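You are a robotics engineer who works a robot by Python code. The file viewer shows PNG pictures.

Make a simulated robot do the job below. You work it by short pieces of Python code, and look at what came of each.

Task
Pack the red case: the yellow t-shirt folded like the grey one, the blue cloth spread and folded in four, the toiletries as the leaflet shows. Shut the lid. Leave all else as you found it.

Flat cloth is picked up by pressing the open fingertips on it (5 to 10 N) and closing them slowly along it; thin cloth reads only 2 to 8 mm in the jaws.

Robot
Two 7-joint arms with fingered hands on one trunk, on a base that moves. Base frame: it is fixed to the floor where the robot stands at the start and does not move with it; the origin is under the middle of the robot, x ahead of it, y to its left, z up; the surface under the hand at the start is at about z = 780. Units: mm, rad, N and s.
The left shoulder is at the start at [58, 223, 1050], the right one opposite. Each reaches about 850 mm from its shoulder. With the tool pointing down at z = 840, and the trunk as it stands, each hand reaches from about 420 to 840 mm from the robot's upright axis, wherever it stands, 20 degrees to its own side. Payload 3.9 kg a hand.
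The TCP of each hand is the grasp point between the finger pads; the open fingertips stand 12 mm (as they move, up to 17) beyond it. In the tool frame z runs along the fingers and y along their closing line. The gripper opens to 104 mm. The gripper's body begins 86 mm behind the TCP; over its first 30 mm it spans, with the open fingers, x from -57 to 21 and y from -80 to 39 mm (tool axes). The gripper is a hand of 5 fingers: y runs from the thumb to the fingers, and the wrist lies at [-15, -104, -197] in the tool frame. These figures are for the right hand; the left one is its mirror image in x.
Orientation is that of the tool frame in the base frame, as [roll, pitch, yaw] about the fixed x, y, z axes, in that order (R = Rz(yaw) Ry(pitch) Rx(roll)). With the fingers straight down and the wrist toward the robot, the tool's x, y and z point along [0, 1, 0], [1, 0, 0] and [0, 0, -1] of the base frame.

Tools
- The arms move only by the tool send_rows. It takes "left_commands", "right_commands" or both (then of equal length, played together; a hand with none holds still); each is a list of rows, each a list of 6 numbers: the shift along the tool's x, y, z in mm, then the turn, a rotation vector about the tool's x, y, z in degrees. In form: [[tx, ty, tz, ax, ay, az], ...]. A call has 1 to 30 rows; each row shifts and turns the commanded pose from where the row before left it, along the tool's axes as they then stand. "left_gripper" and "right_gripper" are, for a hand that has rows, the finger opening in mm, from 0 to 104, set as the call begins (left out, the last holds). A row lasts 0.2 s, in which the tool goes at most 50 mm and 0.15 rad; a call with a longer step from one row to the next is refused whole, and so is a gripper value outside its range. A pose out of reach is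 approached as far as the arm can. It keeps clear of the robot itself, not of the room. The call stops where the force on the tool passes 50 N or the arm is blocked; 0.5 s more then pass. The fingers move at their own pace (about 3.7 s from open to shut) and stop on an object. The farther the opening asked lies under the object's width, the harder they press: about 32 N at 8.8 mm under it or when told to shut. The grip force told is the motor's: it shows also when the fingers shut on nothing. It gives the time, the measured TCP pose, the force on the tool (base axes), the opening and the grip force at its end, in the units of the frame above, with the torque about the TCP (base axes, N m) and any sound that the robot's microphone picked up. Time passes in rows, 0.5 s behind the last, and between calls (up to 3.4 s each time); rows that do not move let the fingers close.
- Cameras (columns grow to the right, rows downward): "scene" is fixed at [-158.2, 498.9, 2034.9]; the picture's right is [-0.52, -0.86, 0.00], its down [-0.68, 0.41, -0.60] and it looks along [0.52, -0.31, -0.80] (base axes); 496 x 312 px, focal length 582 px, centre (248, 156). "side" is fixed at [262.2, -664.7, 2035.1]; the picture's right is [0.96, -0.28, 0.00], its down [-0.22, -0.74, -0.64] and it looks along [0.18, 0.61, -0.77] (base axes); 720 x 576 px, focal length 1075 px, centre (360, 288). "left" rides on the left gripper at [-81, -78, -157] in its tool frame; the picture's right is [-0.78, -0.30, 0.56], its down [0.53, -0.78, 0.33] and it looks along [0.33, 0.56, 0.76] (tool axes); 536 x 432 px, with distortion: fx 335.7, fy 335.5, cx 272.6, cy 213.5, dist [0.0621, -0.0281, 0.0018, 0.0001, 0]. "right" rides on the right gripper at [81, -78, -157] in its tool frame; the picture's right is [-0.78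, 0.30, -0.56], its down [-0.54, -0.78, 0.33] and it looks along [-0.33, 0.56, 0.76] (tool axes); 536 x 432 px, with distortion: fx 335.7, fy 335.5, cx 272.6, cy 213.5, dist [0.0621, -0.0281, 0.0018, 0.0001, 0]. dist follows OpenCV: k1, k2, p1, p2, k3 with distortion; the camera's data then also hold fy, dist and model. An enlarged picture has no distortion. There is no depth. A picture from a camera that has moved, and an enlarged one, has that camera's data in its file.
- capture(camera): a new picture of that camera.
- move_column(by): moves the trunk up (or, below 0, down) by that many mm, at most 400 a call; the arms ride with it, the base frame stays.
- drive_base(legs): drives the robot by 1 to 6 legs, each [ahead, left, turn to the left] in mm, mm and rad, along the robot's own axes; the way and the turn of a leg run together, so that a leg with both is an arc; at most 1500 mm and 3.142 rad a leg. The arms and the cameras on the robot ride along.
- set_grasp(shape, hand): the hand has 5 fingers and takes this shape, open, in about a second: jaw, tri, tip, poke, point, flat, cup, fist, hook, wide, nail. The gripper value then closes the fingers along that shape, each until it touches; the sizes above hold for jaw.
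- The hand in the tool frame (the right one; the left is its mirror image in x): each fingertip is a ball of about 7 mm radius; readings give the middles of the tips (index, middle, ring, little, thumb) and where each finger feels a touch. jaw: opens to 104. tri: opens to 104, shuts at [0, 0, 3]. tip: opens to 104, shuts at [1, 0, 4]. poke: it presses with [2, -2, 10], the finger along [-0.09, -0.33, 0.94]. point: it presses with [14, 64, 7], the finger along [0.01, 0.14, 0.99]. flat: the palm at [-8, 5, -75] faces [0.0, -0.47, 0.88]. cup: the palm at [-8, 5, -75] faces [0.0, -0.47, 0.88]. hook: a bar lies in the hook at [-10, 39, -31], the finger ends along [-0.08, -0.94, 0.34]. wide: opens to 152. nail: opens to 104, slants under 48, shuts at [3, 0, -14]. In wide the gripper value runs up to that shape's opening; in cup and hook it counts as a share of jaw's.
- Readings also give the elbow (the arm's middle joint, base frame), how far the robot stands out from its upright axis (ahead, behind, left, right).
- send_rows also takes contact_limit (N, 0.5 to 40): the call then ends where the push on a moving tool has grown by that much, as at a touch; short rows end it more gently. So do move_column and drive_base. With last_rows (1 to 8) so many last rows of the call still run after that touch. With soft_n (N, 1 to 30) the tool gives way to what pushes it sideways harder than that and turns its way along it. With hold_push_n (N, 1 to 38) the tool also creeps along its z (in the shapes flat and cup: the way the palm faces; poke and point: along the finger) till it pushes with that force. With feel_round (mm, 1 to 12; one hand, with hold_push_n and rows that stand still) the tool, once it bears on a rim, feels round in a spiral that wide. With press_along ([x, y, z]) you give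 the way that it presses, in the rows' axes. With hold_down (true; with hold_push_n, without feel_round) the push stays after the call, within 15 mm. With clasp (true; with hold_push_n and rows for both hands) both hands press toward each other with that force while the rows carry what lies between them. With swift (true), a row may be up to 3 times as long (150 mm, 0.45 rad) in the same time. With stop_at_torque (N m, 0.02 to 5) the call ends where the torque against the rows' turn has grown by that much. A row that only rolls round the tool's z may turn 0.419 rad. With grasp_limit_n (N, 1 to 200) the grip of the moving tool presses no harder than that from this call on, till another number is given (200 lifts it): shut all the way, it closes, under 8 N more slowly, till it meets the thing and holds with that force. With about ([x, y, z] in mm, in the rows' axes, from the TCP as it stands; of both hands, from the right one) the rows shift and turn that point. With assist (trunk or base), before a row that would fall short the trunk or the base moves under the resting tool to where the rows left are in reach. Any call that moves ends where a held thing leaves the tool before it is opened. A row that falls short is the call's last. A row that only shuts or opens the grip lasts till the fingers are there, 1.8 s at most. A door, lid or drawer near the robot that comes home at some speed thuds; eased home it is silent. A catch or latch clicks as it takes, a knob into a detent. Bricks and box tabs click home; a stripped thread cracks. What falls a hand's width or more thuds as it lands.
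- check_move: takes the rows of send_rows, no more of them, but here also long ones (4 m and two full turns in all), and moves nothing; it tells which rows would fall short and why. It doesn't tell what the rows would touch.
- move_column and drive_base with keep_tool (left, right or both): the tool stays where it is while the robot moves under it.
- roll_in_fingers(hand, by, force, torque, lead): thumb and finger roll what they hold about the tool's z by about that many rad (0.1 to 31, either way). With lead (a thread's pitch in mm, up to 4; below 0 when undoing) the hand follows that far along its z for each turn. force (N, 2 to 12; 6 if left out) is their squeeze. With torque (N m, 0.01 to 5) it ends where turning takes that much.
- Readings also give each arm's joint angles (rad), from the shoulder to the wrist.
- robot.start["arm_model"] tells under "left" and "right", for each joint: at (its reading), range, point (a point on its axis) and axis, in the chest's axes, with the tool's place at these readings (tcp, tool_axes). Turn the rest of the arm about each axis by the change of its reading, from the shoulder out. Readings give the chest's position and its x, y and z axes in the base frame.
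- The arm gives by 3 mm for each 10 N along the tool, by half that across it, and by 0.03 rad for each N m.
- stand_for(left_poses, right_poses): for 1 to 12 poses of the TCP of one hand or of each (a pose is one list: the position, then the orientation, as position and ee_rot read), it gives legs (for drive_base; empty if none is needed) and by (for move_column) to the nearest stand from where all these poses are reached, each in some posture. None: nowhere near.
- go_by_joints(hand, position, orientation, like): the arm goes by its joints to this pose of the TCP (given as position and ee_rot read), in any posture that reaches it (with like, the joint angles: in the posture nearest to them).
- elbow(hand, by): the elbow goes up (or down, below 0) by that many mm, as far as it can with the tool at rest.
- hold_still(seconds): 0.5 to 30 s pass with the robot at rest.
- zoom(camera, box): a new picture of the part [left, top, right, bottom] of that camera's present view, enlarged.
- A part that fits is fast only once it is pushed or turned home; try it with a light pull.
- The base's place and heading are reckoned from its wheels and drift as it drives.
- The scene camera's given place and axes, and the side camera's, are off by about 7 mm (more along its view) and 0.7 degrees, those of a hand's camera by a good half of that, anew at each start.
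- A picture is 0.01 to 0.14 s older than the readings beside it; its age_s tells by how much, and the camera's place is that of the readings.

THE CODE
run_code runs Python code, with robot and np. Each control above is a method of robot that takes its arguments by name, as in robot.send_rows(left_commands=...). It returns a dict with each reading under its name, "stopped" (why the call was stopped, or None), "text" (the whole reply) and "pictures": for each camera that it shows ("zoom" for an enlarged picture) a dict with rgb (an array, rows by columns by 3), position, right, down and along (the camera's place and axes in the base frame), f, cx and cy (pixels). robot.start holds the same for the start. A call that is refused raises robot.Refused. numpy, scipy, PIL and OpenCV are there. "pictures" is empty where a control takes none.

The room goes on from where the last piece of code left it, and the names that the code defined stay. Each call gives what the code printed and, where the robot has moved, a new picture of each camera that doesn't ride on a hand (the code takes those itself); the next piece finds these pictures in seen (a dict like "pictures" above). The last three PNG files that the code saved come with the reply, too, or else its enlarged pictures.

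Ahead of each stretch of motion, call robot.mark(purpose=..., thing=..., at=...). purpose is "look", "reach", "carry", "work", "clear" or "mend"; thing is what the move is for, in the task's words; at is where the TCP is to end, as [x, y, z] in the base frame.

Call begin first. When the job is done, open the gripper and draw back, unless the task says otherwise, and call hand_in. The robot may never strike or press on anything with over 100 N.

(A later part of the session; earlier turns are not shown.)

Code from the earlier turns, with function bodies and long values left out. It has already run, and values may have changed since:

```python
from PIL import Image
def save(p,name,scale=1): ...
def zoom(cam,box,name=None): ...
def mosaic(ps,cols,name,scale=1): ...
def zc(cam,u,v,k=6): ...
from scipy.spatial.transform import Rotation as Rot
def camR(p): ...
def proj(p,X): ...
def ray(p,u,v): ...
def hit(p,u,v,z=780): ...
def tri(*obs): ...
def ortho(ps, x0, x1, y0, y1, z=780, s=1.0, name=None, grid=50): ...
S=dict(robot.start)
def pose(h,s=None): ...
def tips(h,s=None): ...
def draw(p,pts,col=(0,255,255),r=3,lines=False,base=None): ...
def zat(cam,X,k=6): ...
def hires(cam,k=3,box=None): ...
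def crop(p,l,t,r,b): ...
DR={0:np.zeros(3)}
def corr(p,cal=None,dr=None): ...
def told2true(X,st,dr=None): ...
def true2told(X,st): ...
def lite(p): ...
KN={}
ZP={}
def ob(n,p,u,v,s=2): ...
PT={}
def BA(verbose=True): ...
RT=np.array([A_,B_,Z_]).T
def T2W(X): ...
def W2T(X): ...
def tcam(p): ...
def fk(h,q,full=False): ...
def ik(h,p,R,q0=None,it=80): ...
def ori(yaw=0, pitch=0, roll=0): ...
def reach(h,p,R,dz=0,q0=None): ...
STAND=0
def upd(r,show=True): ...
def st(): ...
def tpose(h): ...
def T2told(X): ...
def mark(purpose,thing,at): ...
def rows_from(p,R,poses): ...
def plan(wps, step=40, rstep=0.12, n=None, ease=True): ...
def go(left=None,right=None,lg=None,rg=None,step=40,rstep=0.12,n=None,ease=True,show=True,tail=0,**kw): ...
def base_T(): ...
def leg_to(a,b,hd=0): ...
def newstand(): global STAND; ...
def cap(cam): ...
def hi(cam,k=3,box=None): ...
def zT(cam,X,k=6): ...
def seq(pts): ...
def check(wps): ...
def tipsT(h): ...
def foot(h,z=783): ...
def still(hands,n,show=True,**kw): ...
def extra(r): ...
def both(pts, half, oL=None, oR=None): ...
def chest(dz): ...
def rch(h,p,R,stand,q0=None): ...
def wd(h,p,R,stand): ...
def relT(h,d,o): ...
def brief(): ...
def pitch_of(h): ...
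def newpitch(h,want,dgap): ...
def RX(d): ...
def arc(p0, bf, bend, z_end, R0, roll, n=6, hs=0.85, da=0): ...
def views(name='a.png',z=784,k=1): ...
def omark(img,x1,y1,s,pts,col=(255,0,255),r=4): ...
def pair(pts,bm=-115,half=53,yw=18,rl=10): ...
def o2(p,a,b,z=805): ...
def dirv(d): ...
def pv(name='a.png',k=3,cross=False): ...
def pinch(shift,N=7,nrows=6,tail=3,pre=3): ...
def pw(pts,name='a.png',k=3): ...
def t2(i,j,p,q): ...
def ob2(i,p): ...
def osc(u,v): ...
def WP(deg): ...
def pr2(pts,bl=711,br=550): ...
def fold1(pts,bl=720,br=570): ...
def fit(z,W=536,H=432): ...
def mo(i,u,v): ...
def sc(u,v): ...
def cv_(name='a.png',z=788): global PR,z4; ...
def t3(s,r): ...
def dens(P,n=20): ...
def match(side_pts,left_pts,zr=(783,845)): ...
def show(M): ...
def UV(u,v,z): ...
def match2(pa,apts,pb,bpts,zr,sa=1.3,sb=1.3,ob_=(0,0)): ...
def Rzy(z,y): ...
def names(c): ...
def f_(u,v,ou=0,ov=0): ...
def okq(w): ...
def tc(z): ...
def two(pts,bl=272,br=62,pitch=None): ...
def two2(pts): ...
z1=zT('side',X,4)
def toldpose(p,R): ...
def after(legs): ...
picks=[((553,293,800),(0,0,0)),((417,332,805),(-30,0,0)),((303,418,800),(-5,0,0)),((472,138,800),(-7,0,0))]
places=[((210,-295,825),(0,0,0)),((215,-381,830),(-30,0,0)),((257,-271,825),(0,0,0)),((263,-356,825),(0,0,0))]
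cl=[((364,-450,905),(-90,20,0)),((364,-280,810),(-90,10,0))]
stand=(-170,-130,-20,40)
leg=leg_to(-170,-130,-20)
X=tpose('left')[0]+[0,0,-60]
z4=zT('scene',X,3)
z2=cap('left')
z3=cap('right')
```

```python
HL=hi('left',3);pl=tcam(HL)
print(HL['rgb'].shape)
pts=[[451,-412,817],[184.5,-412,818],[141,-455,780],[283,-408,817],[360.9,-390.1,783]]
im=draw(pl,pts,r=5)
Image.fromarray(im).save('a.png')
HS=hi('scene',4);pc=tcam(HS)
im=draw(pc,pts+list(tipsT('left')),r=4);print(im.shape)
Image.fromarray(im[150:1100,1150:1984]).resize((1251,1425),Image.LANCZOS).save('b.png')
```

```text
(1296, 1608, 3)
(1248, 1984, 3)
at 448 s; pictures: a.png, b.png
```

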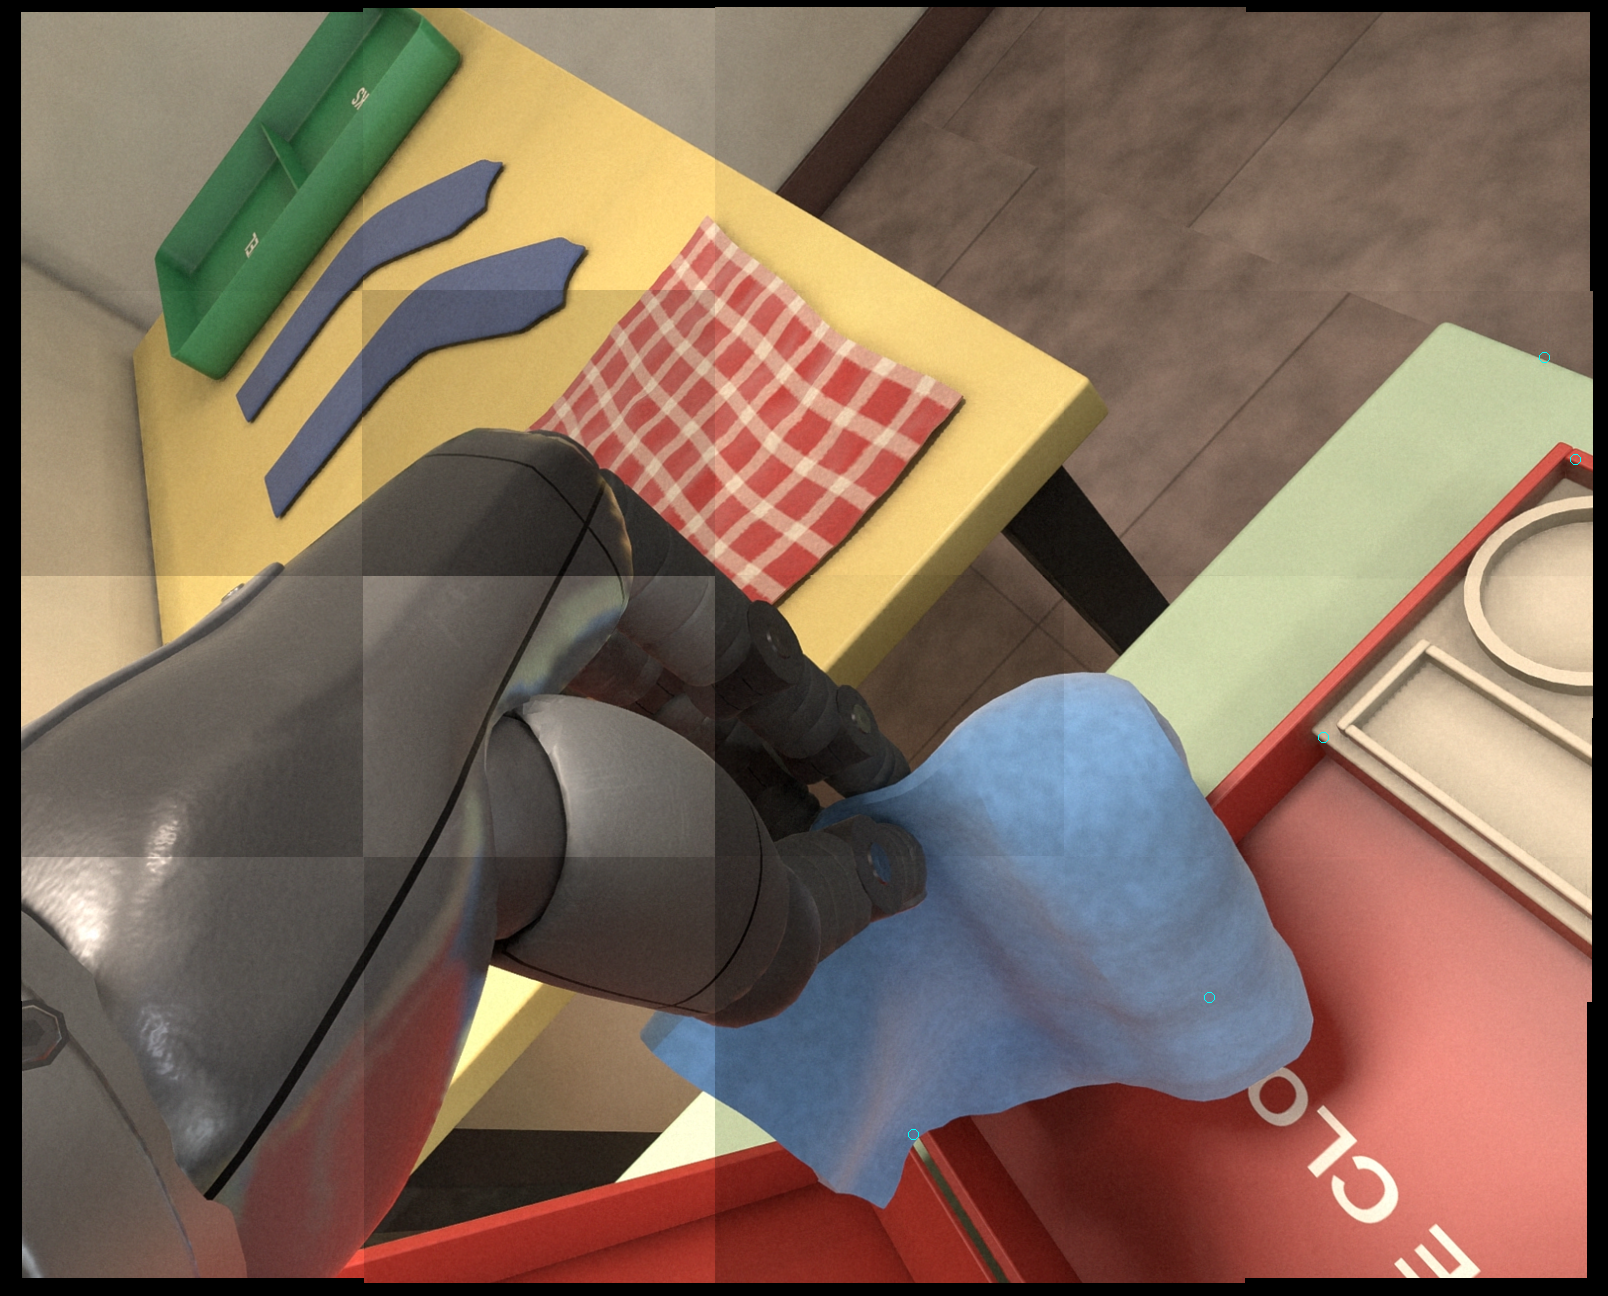

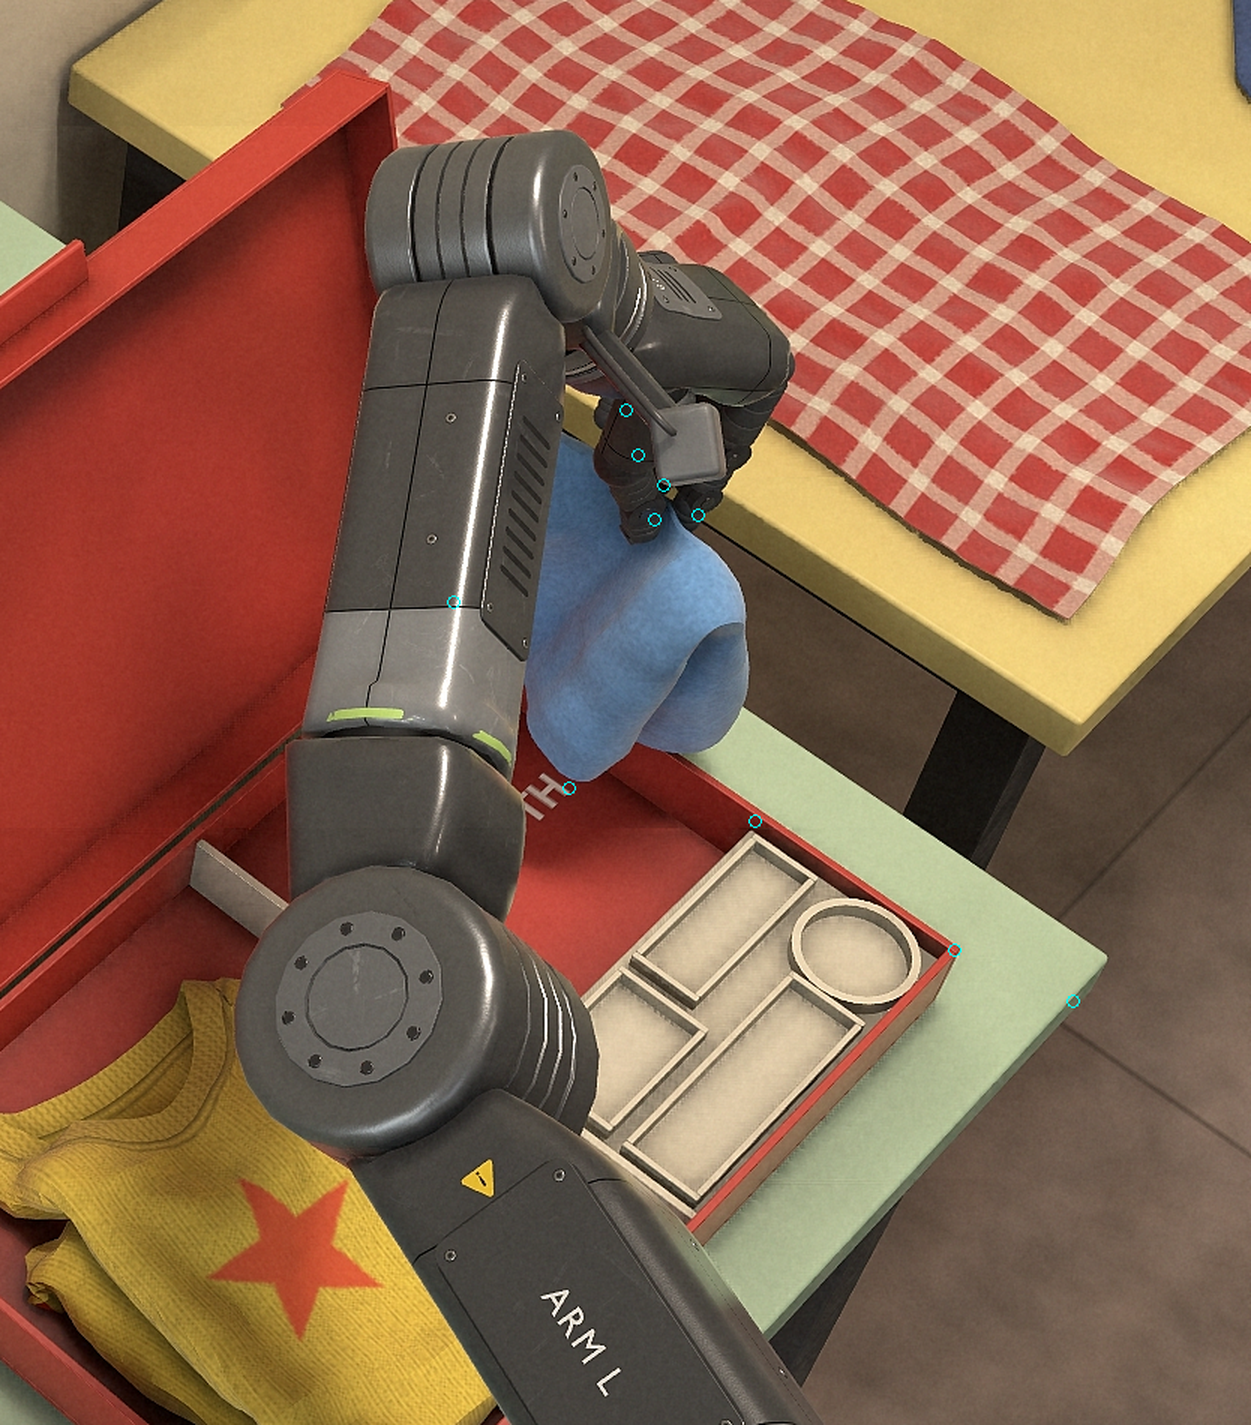

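```python
def sc_(u,v): return (1150+u/1.5,150+v/1.5)
for n,l,s in[('caseFR',(1562,443),(957,950)),('tabFR',(1443,323),(1106,957)),('ytabFL',(1088,377),(1082,724)),('chk',(963,397),(1068,616)),('brNR',(1425,642),(817,879)),('brFR',(1338,724),(753,832))]:
    ob(n,HL,*l,3);ob(n,HS,*sc_(*s),2)
ZP['tabFR']=(780,1.5);ZP['caseFR']=(817.5,1.5)
KN['Lix9']=(pose('left')[0]+pose('left')[1]@np.array(S['left_fingertips'][0]),STAND,2.5);ob('Lix9',HS,*sc_(697,513),3)
print(list(KN.items())[0],list(ZP.items())[0])
BA()
for n in['caseFR','tabFR','ytabFL','chk','brNR','brFR','baseBR','divB']: print(n,W2T(PT[n]).round(1))
st()
```

```text
('Lth0', (array([ 464.1,  136.1, 1063.9]), 0, 3.0)) ('standBR', (782, 3))
res pinkBR right [ 0.7 -3.3]
res lidLrim scene [-2.  -2.7]
scene [ 0.4 -4.4 -4.1] [0.51, 0.43, 0.18]
side [ 1.6  4.  -2.5] [0.45, 0.29, 0.11]
left [-3.8  3.9 -0.9] [-0.02, -0.15, -0.08]
right [ 3.4 -0.5  0.3] [-0.07, 0.11, 0.08]
drift 1 [0.5 1.7] 0.57
drift 2 [-0. -0.] 0.0
drift 3 [0. 0.] -0.0
drift 4 [ 0. -0.] -0.0
drift 5 [-0. -0.] -0.0
drift 6 [-0.  0.] -0.0
drift 7 [-5.4 -1.8] 1.76
drift 8 [ 0. -0.] 0.0
drift 9 [-0.  0.] -0.0
drift 10 [16.1 -2.2] 2.58
drift 11 [-0. -0.] 0.0
drift 12 [ 0. -0.] -0.0
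drift 13 [22.6 13.6] 1.1
caseFR [ 183.8 -412.9  817.4]
tabFR [ 142.9 -483.7  780.1]
ytabFL [ 218.1 -580.1  789.2]
chk [ 253.9 -617.2  801.4]
brNR [ 247.5 -405.1  812.1]
brFR [ 280.2 -406.2  813.5]
baseBR [ 450.7 -412.1  816.9]
divB [ 443.3 -229.   819.1]
t 447.0 stopped None
  left T [ 364.8 -411.3  960. ] z-axis [-0.02, -0.04, -1.0] y-axis [-0.34, -0.94, 0.05] F [ 0.4 -0.4 -0.2] gap 0.0 grip 32.1
  right T [ 142.1 -653.3  966.1] z-axis [0.08, -0.03, -1.0] y-axis [0.93, -0.36, 0.09] F [0.  0.5 0.2] gap 24.0 grip 0.0
at 448 s; pictures: none, as the robot has not moved
```

```python
pl=tcam(HL);pc=tcam(HS)
print('thumb tube end',tri((pl,1270,1075),(pc,*sc_(575,772))))
print('G',tri((pl,1150,700),(pc,*sc_(742,622))))
for z in(850,865,880): print('open corner',hit(pl,887,1207,z))
W=seq([((366,-455,950),(-95,8,0)),((366,-470,908),(-90,14,0)),((366,-405,886),(-90,18,0)),((366,-350,858),(-90,18,0)),((366,-308,834),(-90,15,0)),((366,-284,815),(-90,10,0))])
print([wd('left',p,R,(-172,-135,-21,40)) for p,R in W]);check({'left':W});
```

```text
thumb tube end (array([ 353.8, -356.6,  837.8]), array([7.2, 7.2]))
G (array([ 313.7, -392.5,  939.2]), array([1.4, 1.4]))
open corner [ 457.  -393.8  850. ]
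open corner [ 449.5 -388.7  865. ]
open corner [ 442.  -383.7  880. ]
[587, 575, 530, 504, 491, 489]
every row is in reach
at 448 s; pictures: scene, side
```

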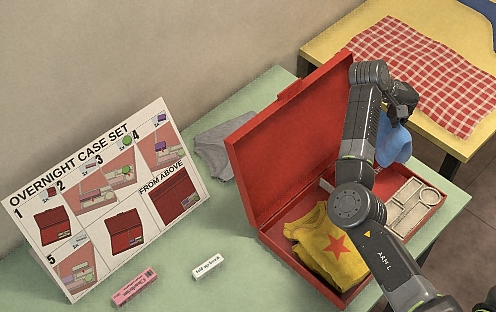

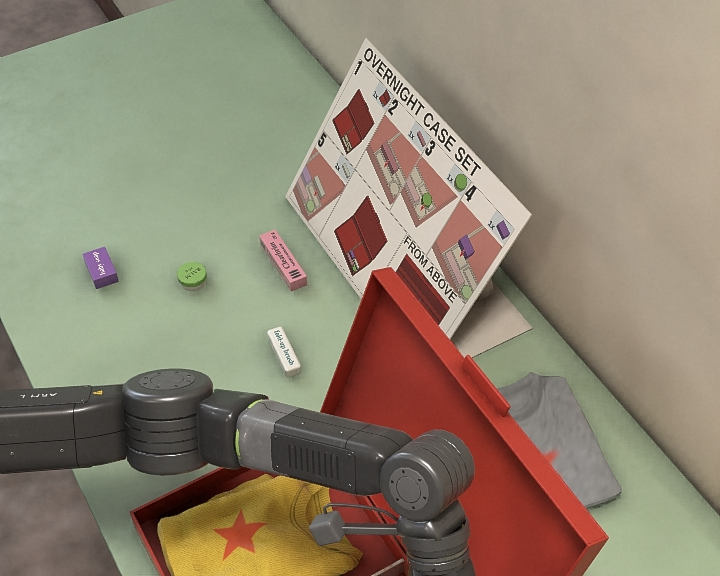

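```python
W=seq([((364,-462,950),(-104,10,0)),((364,-478,912),(-102,16,0)),((364,-440,893),(-102,18,0)),((364,-390,872),(-102,18,0)),((364,-345,850),(-102,18,0))])
if okq({'left':W}):
    mark('carry','blue cloth',(364,-284,812))
    go(left=W,step=18,tail=1)
    X=np.array([364,-370,820.])
    z4=zT('scene',X,4);z2=cap('left')
    mosaic([z4,z2],2,'a.png',1.6)
else: check({'left':W})
```

```text
t 452.3 stopped None
  left T [ 364.1 -345.1  849.6] z-axis [-0.06, -0.3, -0.95] y-axis [-0.2, -0.93, 0.31] F [ 0.5 -0.6 -0.1] gap 0.0 grip 31.8
  right T [ 142.1 -653.6  965.9] z-axis [0.08, -0.03, -1.0] y-axis [0.93, -0.36, 0.09] F [-0.1  0.4  0.2] gap 24.0 grip 0.1
  rows 17 err {'left': [0.1, -0.1, -0.4]}
at 452 s; pictures: scene, side, a.png
```

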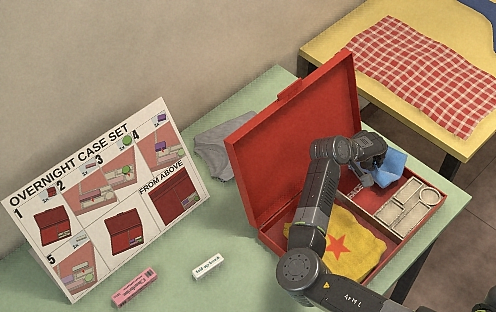

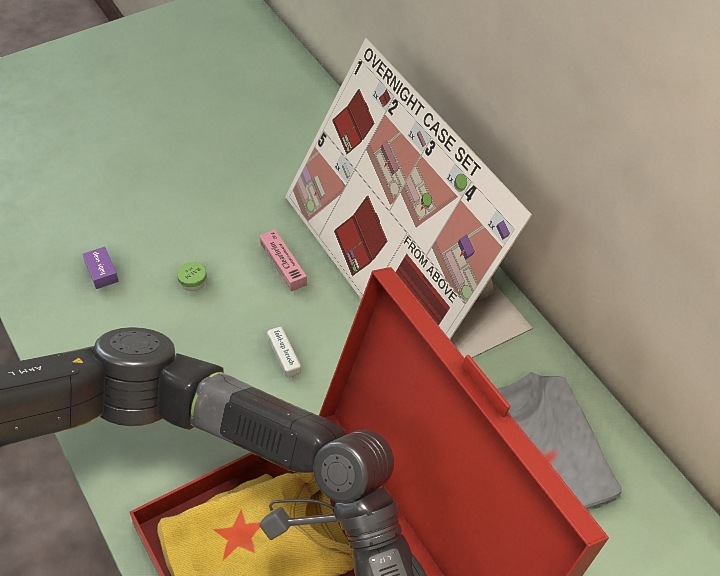

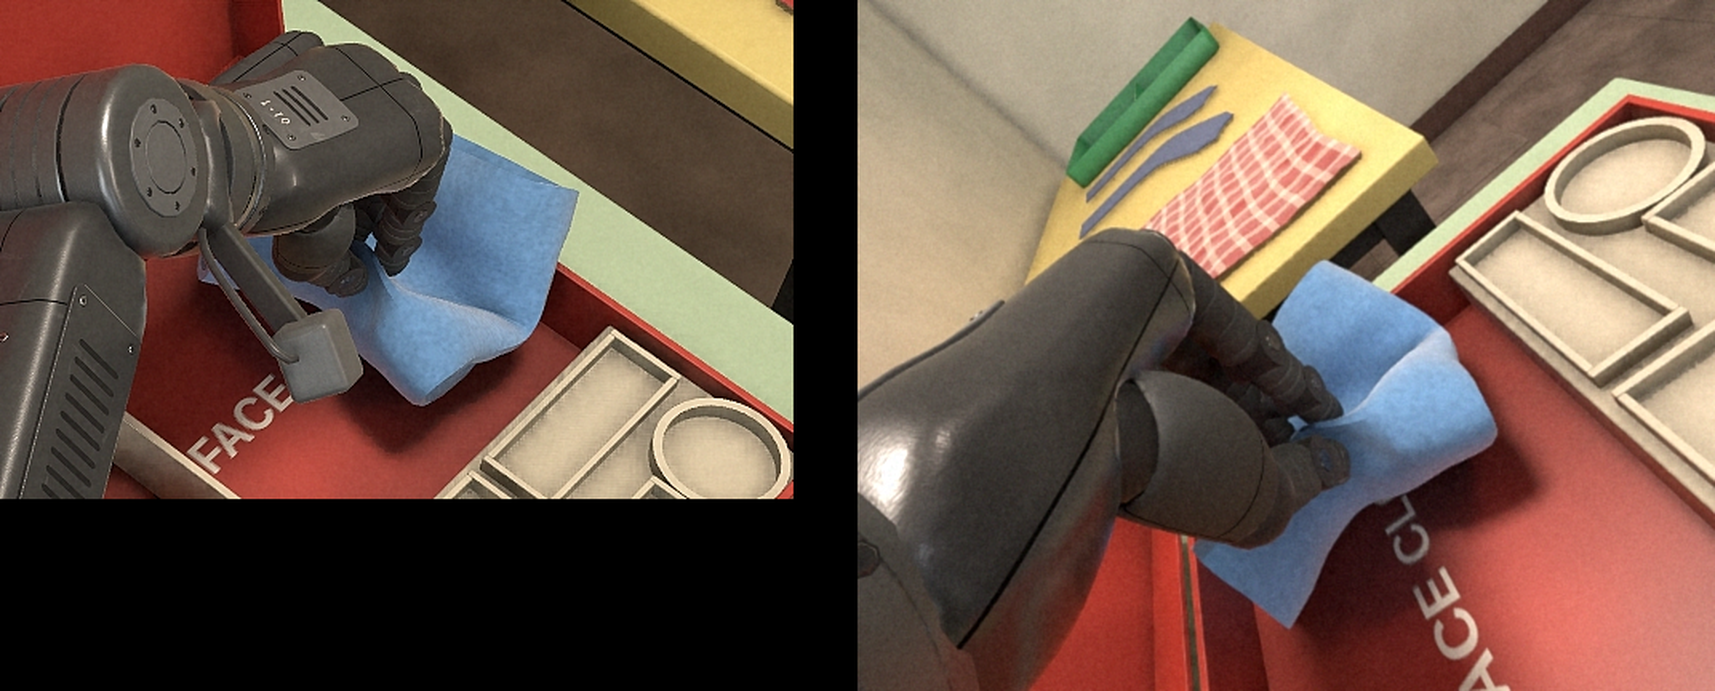

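```python
za=zT('left',np.array([415,-345,825.]),3);zb=zT('left',np.array([330,-375,825.]),3);zc_=zT('scene',np.array([340,-370,825.]),6)
mosaic([za,zb,zc_],2,'a.png',1.7)
pl=tcam(z2);pc=tcam(z4)
print('pt',tri((pl,(1290-858)/1.6,627/1.6),(pc,199/1.6,280/1.6)))
print('G',tri((pl,(1495-858)/1.6,435/1.6),(pc,420/1.6,402/1.6)))
print('E',tri((pl,(1325-858)/1.6,262/1.6),(pc,577/1.6,192/1.6)))
```

```text
pt (array([ 414.4, -308.9,  813.9]), array([3.8, 3.8]))
G (array([ 318.6, -334.5,  795.8]), array([1.6, 1.6]))
E (array([ 323.2, -425.7,  848.2]), array([1.8, 1.8]))
at 452 s; pictures: a.png
```

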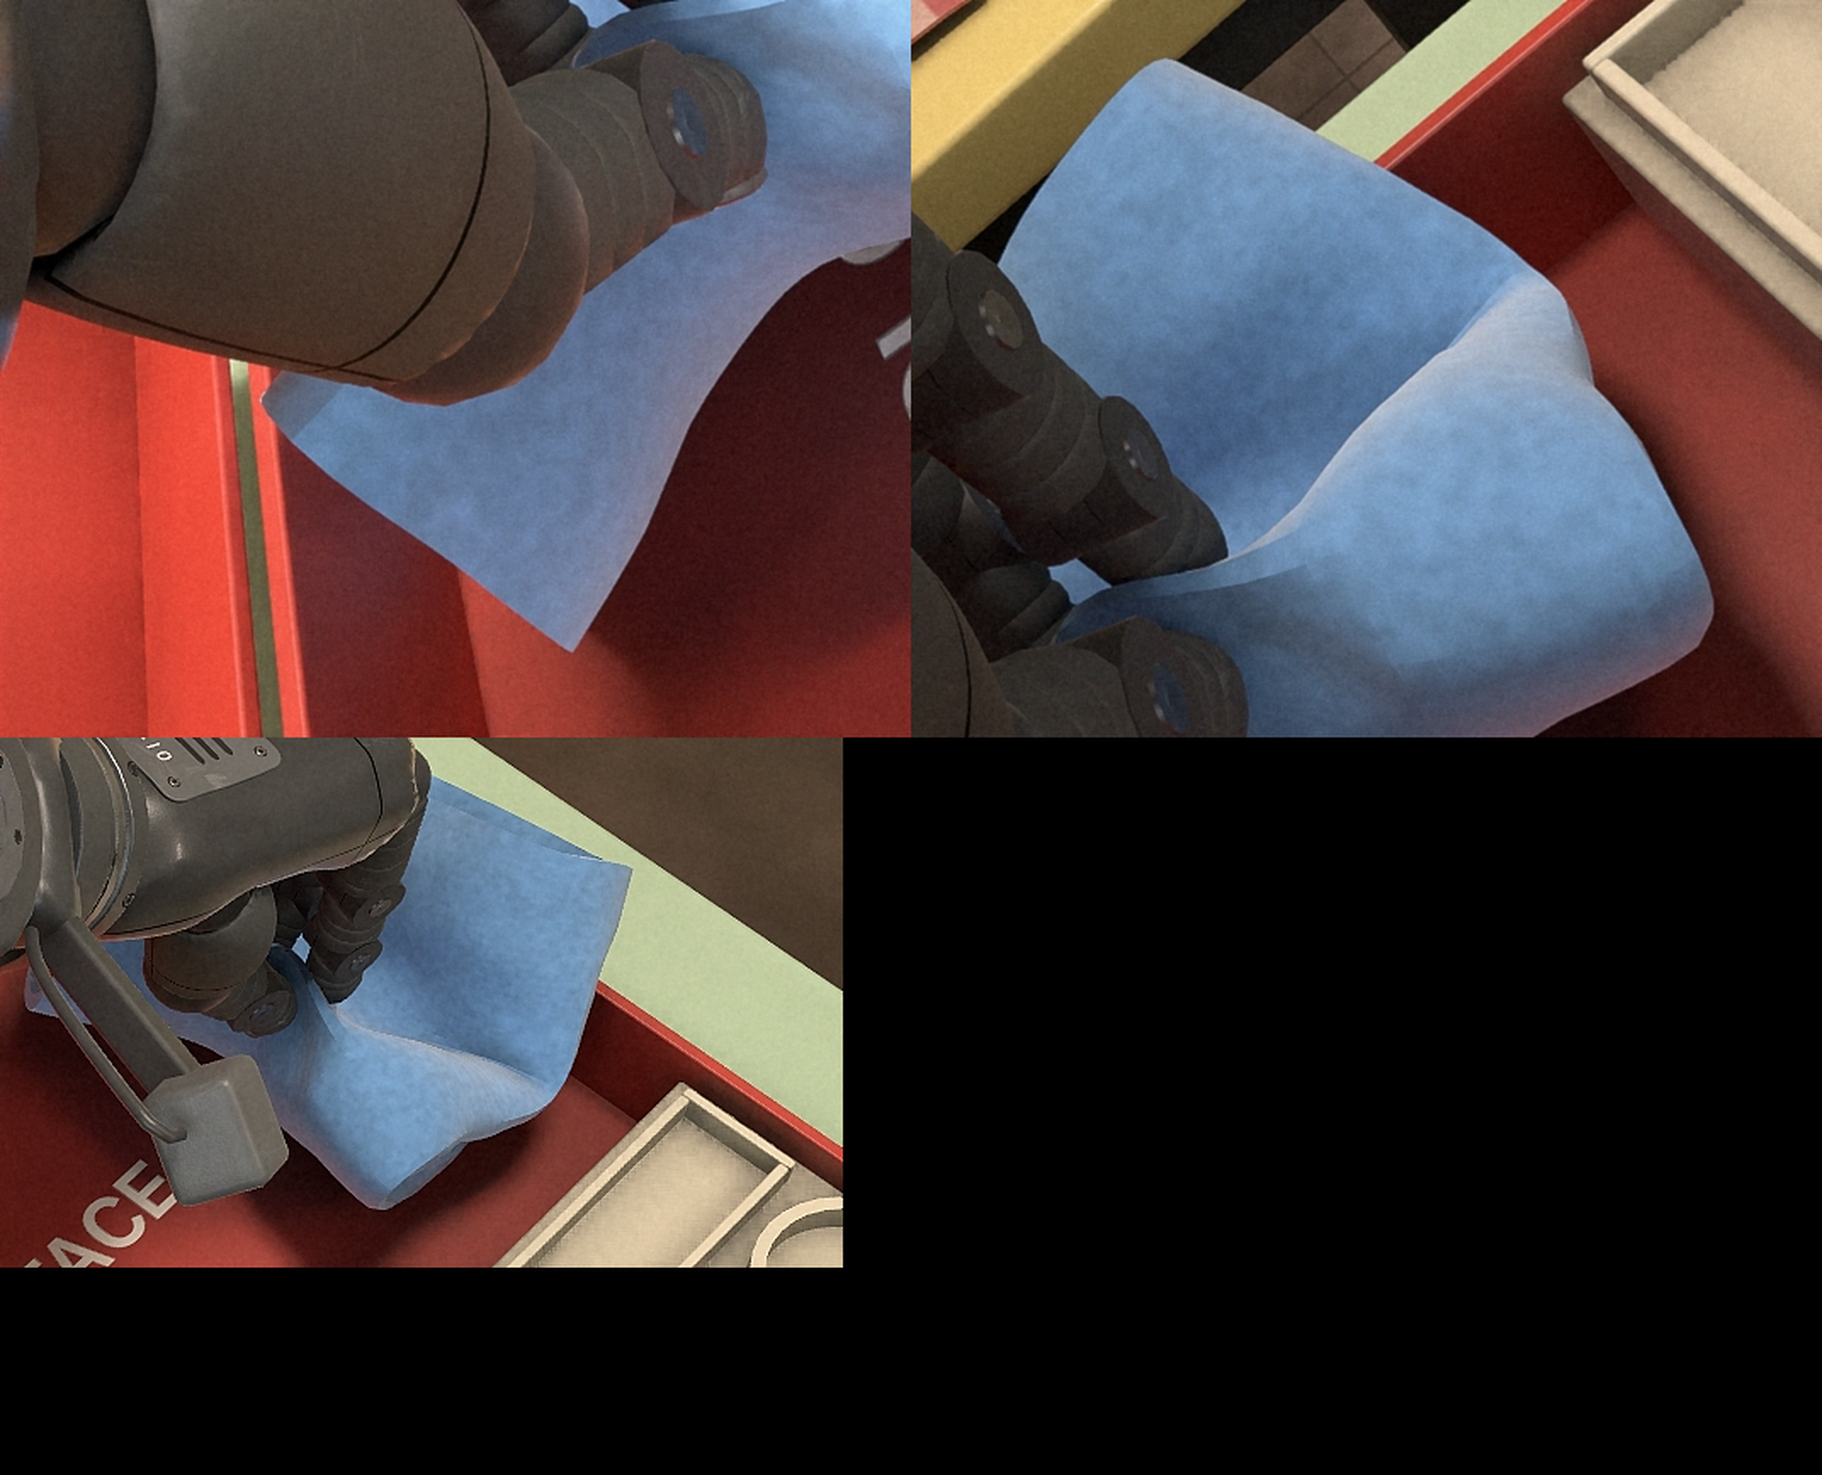

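```python
W=seq([((364,-310,838),(-101,16,0)),((364,-276,820),(-100,12,0))])
go(left=W,step=14,tail=1)
X=np.array([364,-330,810.])
z4=zT('scene',X,5);z2=cap('left');za=zT('left',np.array([340,-340,800.]),2)
mosaic([z4,z2,za],2,'a.png',1.6)
```

```text
t 454.6 stopped None
  left T [ 364.1 -275.2  820.2] z-axis [-0.04, -0.21, -0.98] y-axis [-0.17, -0.96, 0.21] F [ 0.4 -0.7  0.3] gap 0.0 grip 31.8
  right T [ 142.1 -653.6  965.8] z-axis [0.08, -0.03, -1.0] y-axis [0.93, -0.36, 0.09] F [0.  0.4 0.4] gap 24.0 grip 0.1
  rows 9 err {'left': [0.1, 0.8, 0.2]}
at 455 s; pictures: scene, side, a.png
```

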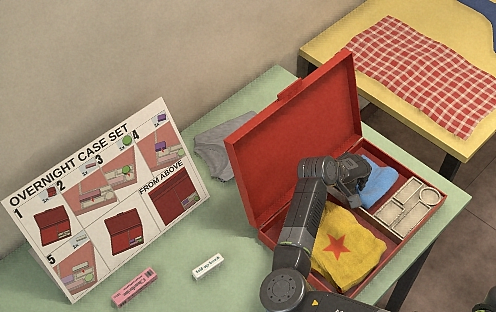

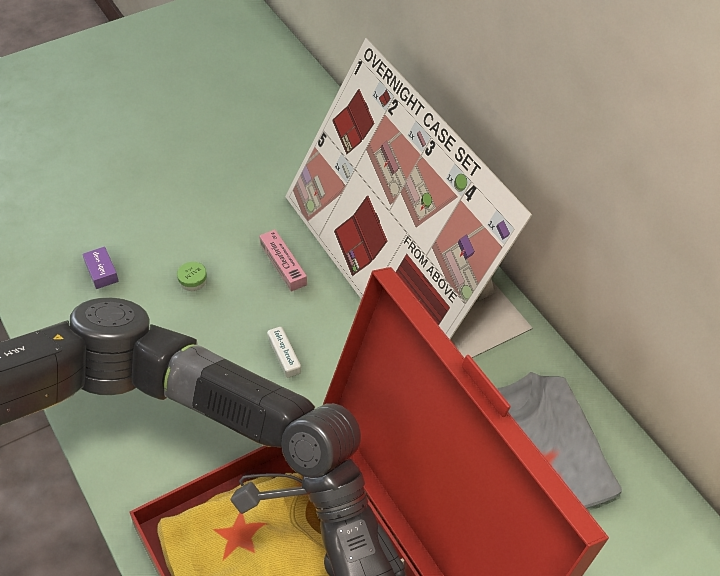

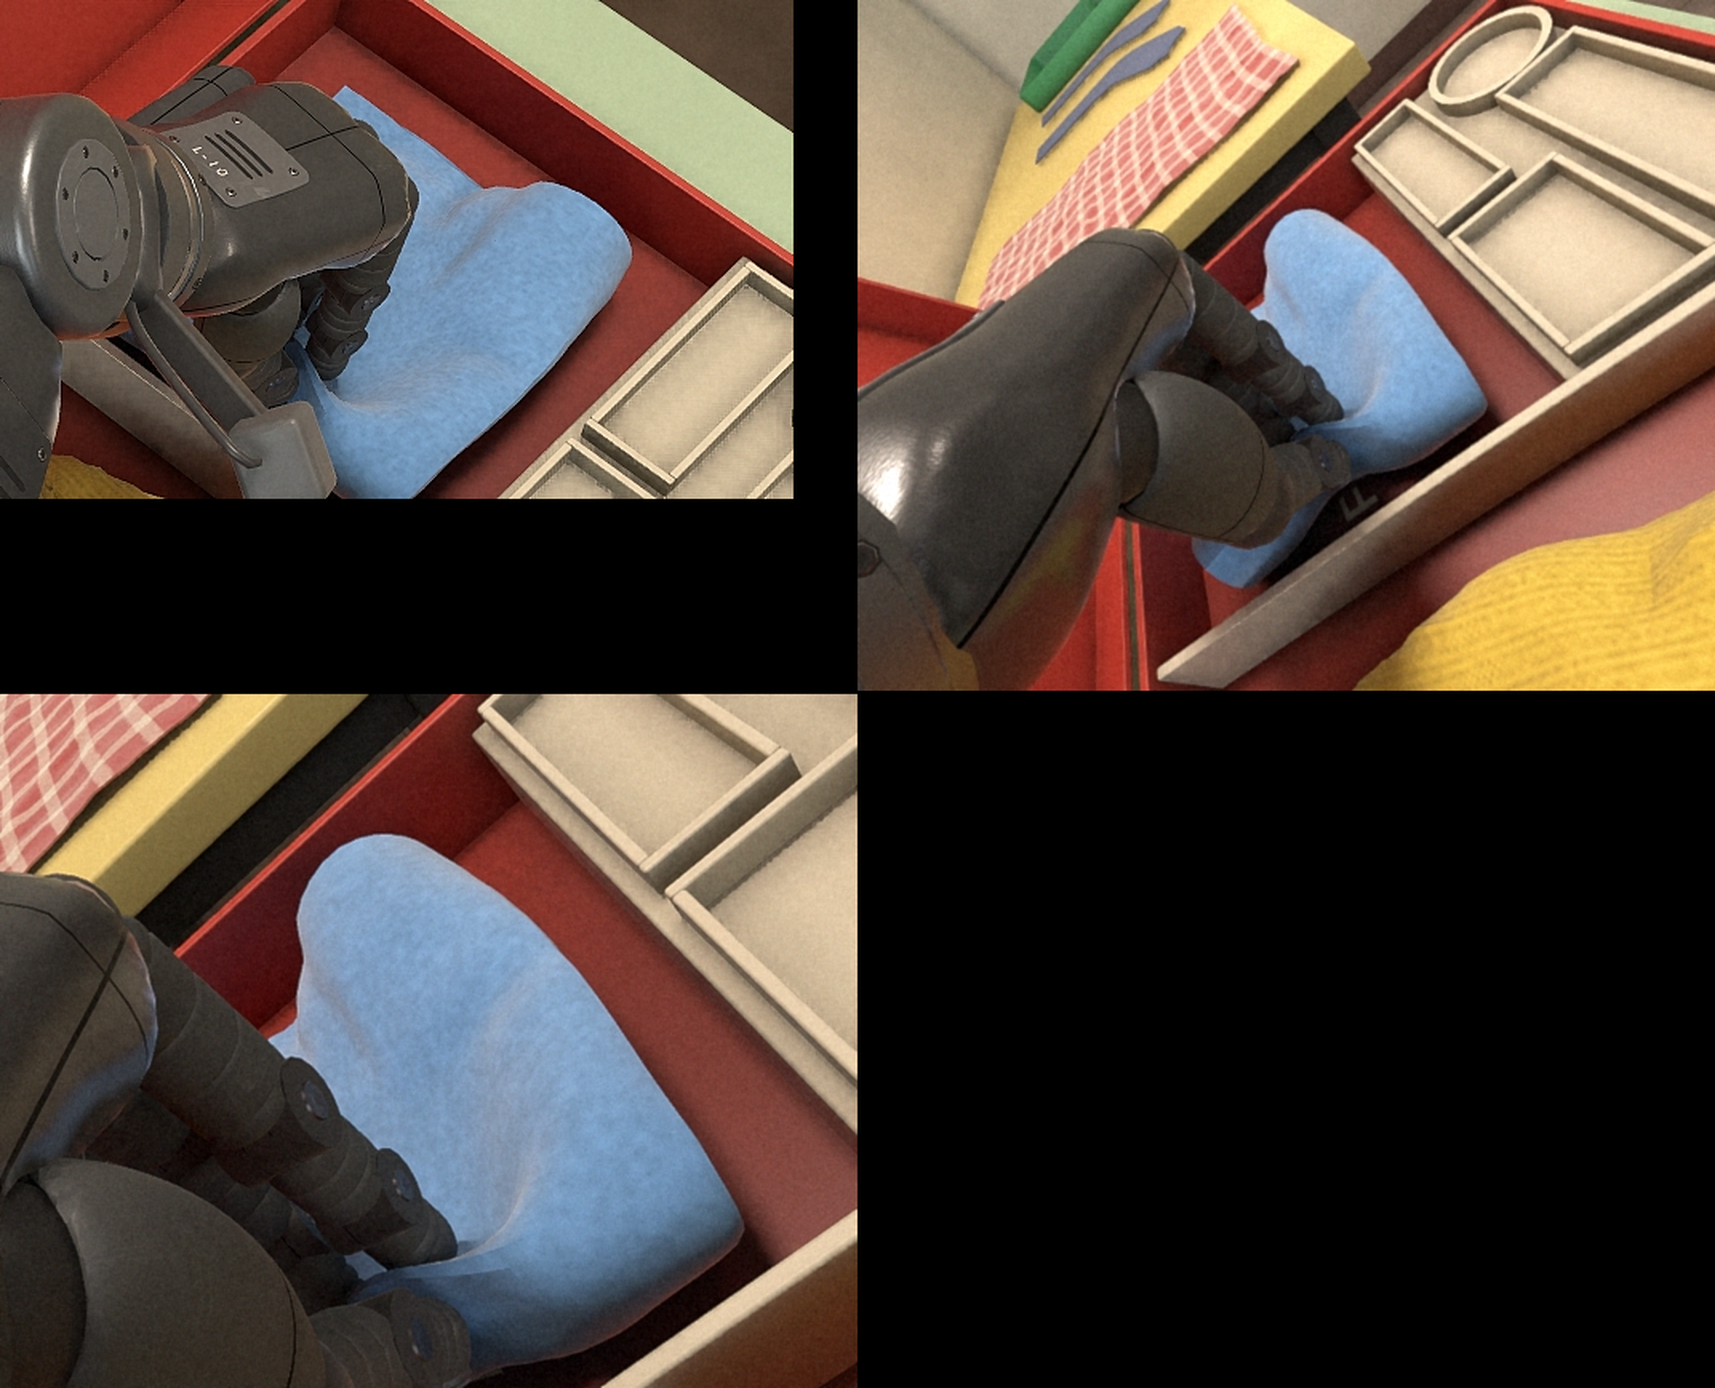

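```python
zs=zT('scene',np.array([365,-375,800.]),6);zs2=zT('scene',np.array([315,-330,800.]),6);zl=zT('left',np.array([330,-375,800.]),5)
def gam(p,g=0.6): return (255*(p['rgb']/255.)**g).astype(np.uint8)
mosaic([gam(zs,.8),gam(zs2,.8),gam(zl,.8)],2,'a.png',1.8)
pl=tcam(z2);pc=tcam(z4)
print('E top',tri((pl,(1285-858)/1.6,213/1.6),(pc,556/1.6,184/1.6)))
for z in(787,795,803): print(hit(pc,345/1.6,87/1.6,z),hit(pc,480/1.6,188/1.6,z))
```

```text
E top (array([ 329.4, -362.6,  842.3]), array([4.1, 4.1]))
[ 426.1 -387.3  787. ] [ 367.6 -385.8  787. ]
[ 423.2 -381.5  795. ] [ 365. -380.  795.]
[ 420.2 -375.7  803. ] [ 362.4 -374.2  803. ]
at 455 s; pictures: a.png
```

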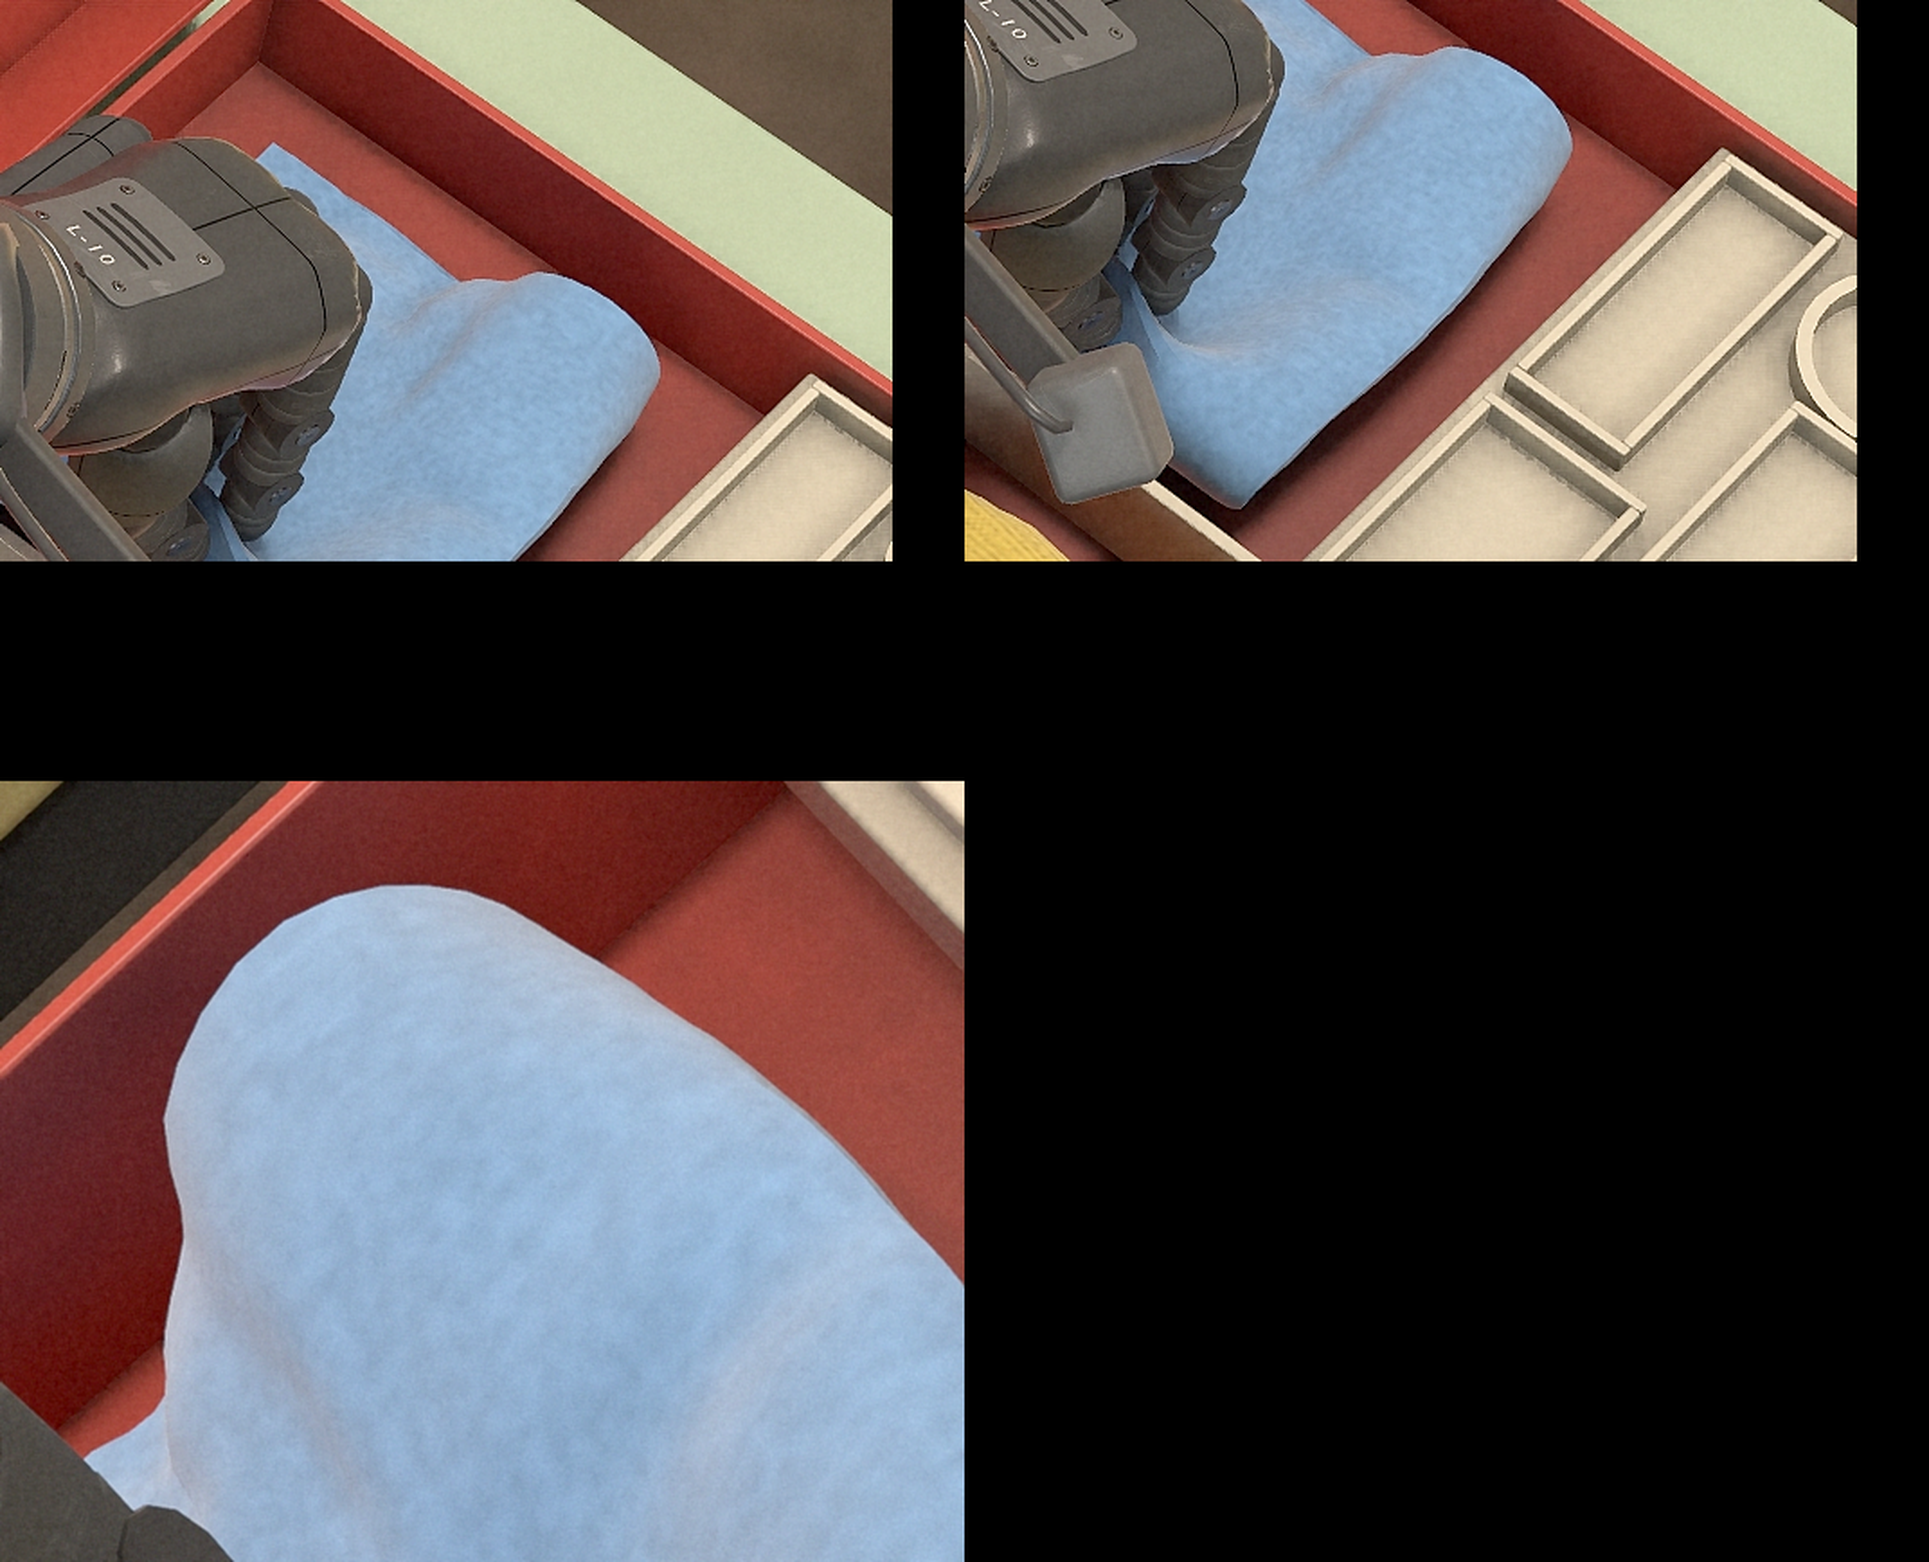

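```python
stand=(-172,-135,-21,40)
def camat(h,p,R):
    sg=1 if h=='right' else -1
    c=np.array(p,float)+R@[81*sg,-78,-157]
    rt=np.array([-0.78,0.30*sg,-0.56*sg]);dn=np.array([-0.54*sg,-0.78,0.33]);al=np.array([-0.33*sg,0.56,0.76])
    return dict(position=c,right=R@rt,down=R@dn,along=R@al,f=335.7,cx=272.6,cy=213.5)
tg=np.array([[310,-380,800],[425,-380,800],[365,-380,830.]])
res=[]
for yaw in(0,15,25):
  for roll in(20,35,50,65):
    for pt in(-20,-10,0,10):
      R=ori(yaw,pt,roll)
      for a in range(200,380,20):
        for b in range(-600,-439,20):
          for z in(870,890,910,940):
            c=camat('right',(a,b,z),R);d=tg-c['position'];zc_=d@c['along']
            u=272+335*(d@c['right'])/zc_;v=213+335*(d@c['down'])/zc_
            if u.min()<20 or u.max()>275 or v.min()<15 or v.max()>410: continue
            m=-d[:2].mean(0);az=np.degrees(np.arctan2(m[1],m[0]));el=np.degrees(np.arctan2(m[2],np.hypot(*m[:2])))
            if wd('right',(a,b,z),R,stand)>600: continue
            res.append((abs(az+95)/2+abs(el-48)+np.linalg.norm(m)/15,yaw,pt,roll,a,b,z,round(az),round(el),round(np.linalg.norm(m))))
res.sort()
for r_ in res[:8]: print(r_, okq({'right':[(r_[4:7],ori(*r_[1:4]))]}))
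```

```text
(np.float64(23.435493533293712), 0, -20, 65, 360, -480, 870, -99, 47, 310) True
(np.float64(24.359919489078447), 0, -20, 65, 360, -460, 870, -100, 50, 297) True
(np.float64(25.354740218437342), 0, -20, 65, 360, -480, 890, -99, 50, 325) True
(np.float64(26.368770926448086), 0, -10, 65, 360, -460, 870, -108, 48, 296) True
(np.float64(26.491083336414622), 0, -20, 65, 360, -500, 910, -98, 49, 353) True
(np.float64(26.793753368855285), 0, -20, 65, 340, -460, 870, -106, 49, 300) True
(np.float64(26.802066248890828), 0, -20, 65, 340, -480, 870, -104, 47, 313) True
(np.float64(26.975192517720195), 0, -20, 50, 360, -500, 870, -98, 53, 314) True
at 455 s; pictures: scene, side
```

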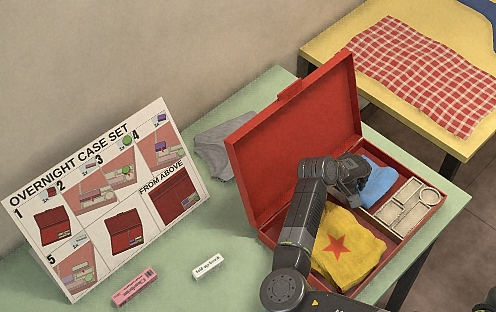

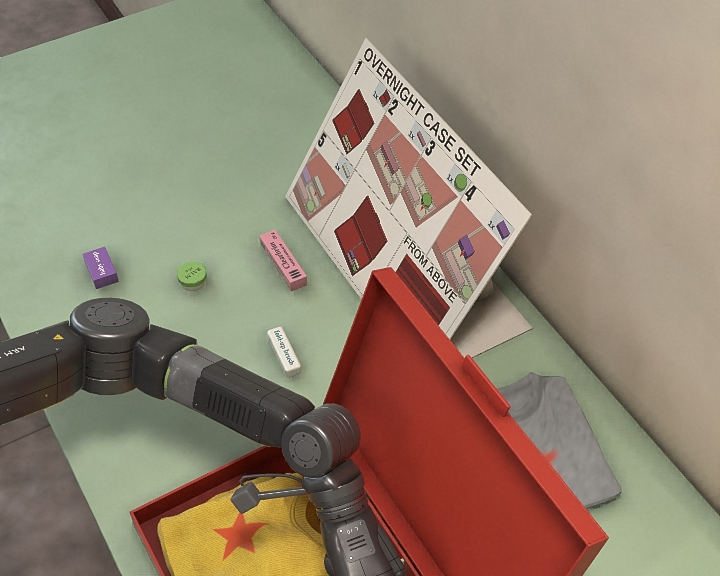

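```python
PRv=np.array([325,-505,890.]);RRv=ori(0,-20,62)
c=camat('right',PRv,RRv)
for X in[[310,-380,800],[425,-380,800],[210,-295,815],[215,-381,815],[257,-271,815],[263,-356,815],[210,-350,840],[263,-400,840]]:
    d=np.array(X)-c['position'];print(X,round(272+335*(d@c['right'])/(d@c['along'])),round(213+335*(d@c['down'])/(d@c['along'])))
print(c['position'])
W=[(np.array([240,-570,935.]),ori(-10,-8,32)),(PRv,RRv)]
if okq({'right':W}):
    mark('look','blue cloth',PRv)
    go(right=W,step=35)
    z3=cap('right');zr=zT('right',np.array([365,-375,805.]),2.6)
    mosaic([z3,zr],2,'a.png',1.7)
```

```text
[310, -380, 800] 204 300
[425, -380, 800] 225 189
[210, -295, 815] 106 396
[215, -381, 815] 170 414
[257, -271, 815] 105 340
[263, -356, 815] 163 348
[210, -350, 840] 119 415
[263, -400, 840] 177 357
[ 301.4 -605.6 1053.1]
t 457.5 stopped None
  left T [ 364.2 -274.8  820.5] z-axis [-0.04, -0.21, -0.98] y-axis [-0.17, -0.96, 0.21] F [ 0.4 -0.7  0.2] gap 0.0 grip 32.3
  right T [ 325.3 -503.8  890.2] z-axis [-0.16, 0.88, -0.44] y-axis [0.94, 0.0, -0.35] F [-0.3  0.6  0.2] gap 24.0 grip 0.0
  rows 12 err {'right': [0.3, 1.2, 0.2]}
at 458 s; pictures: scene, side, a.png
```

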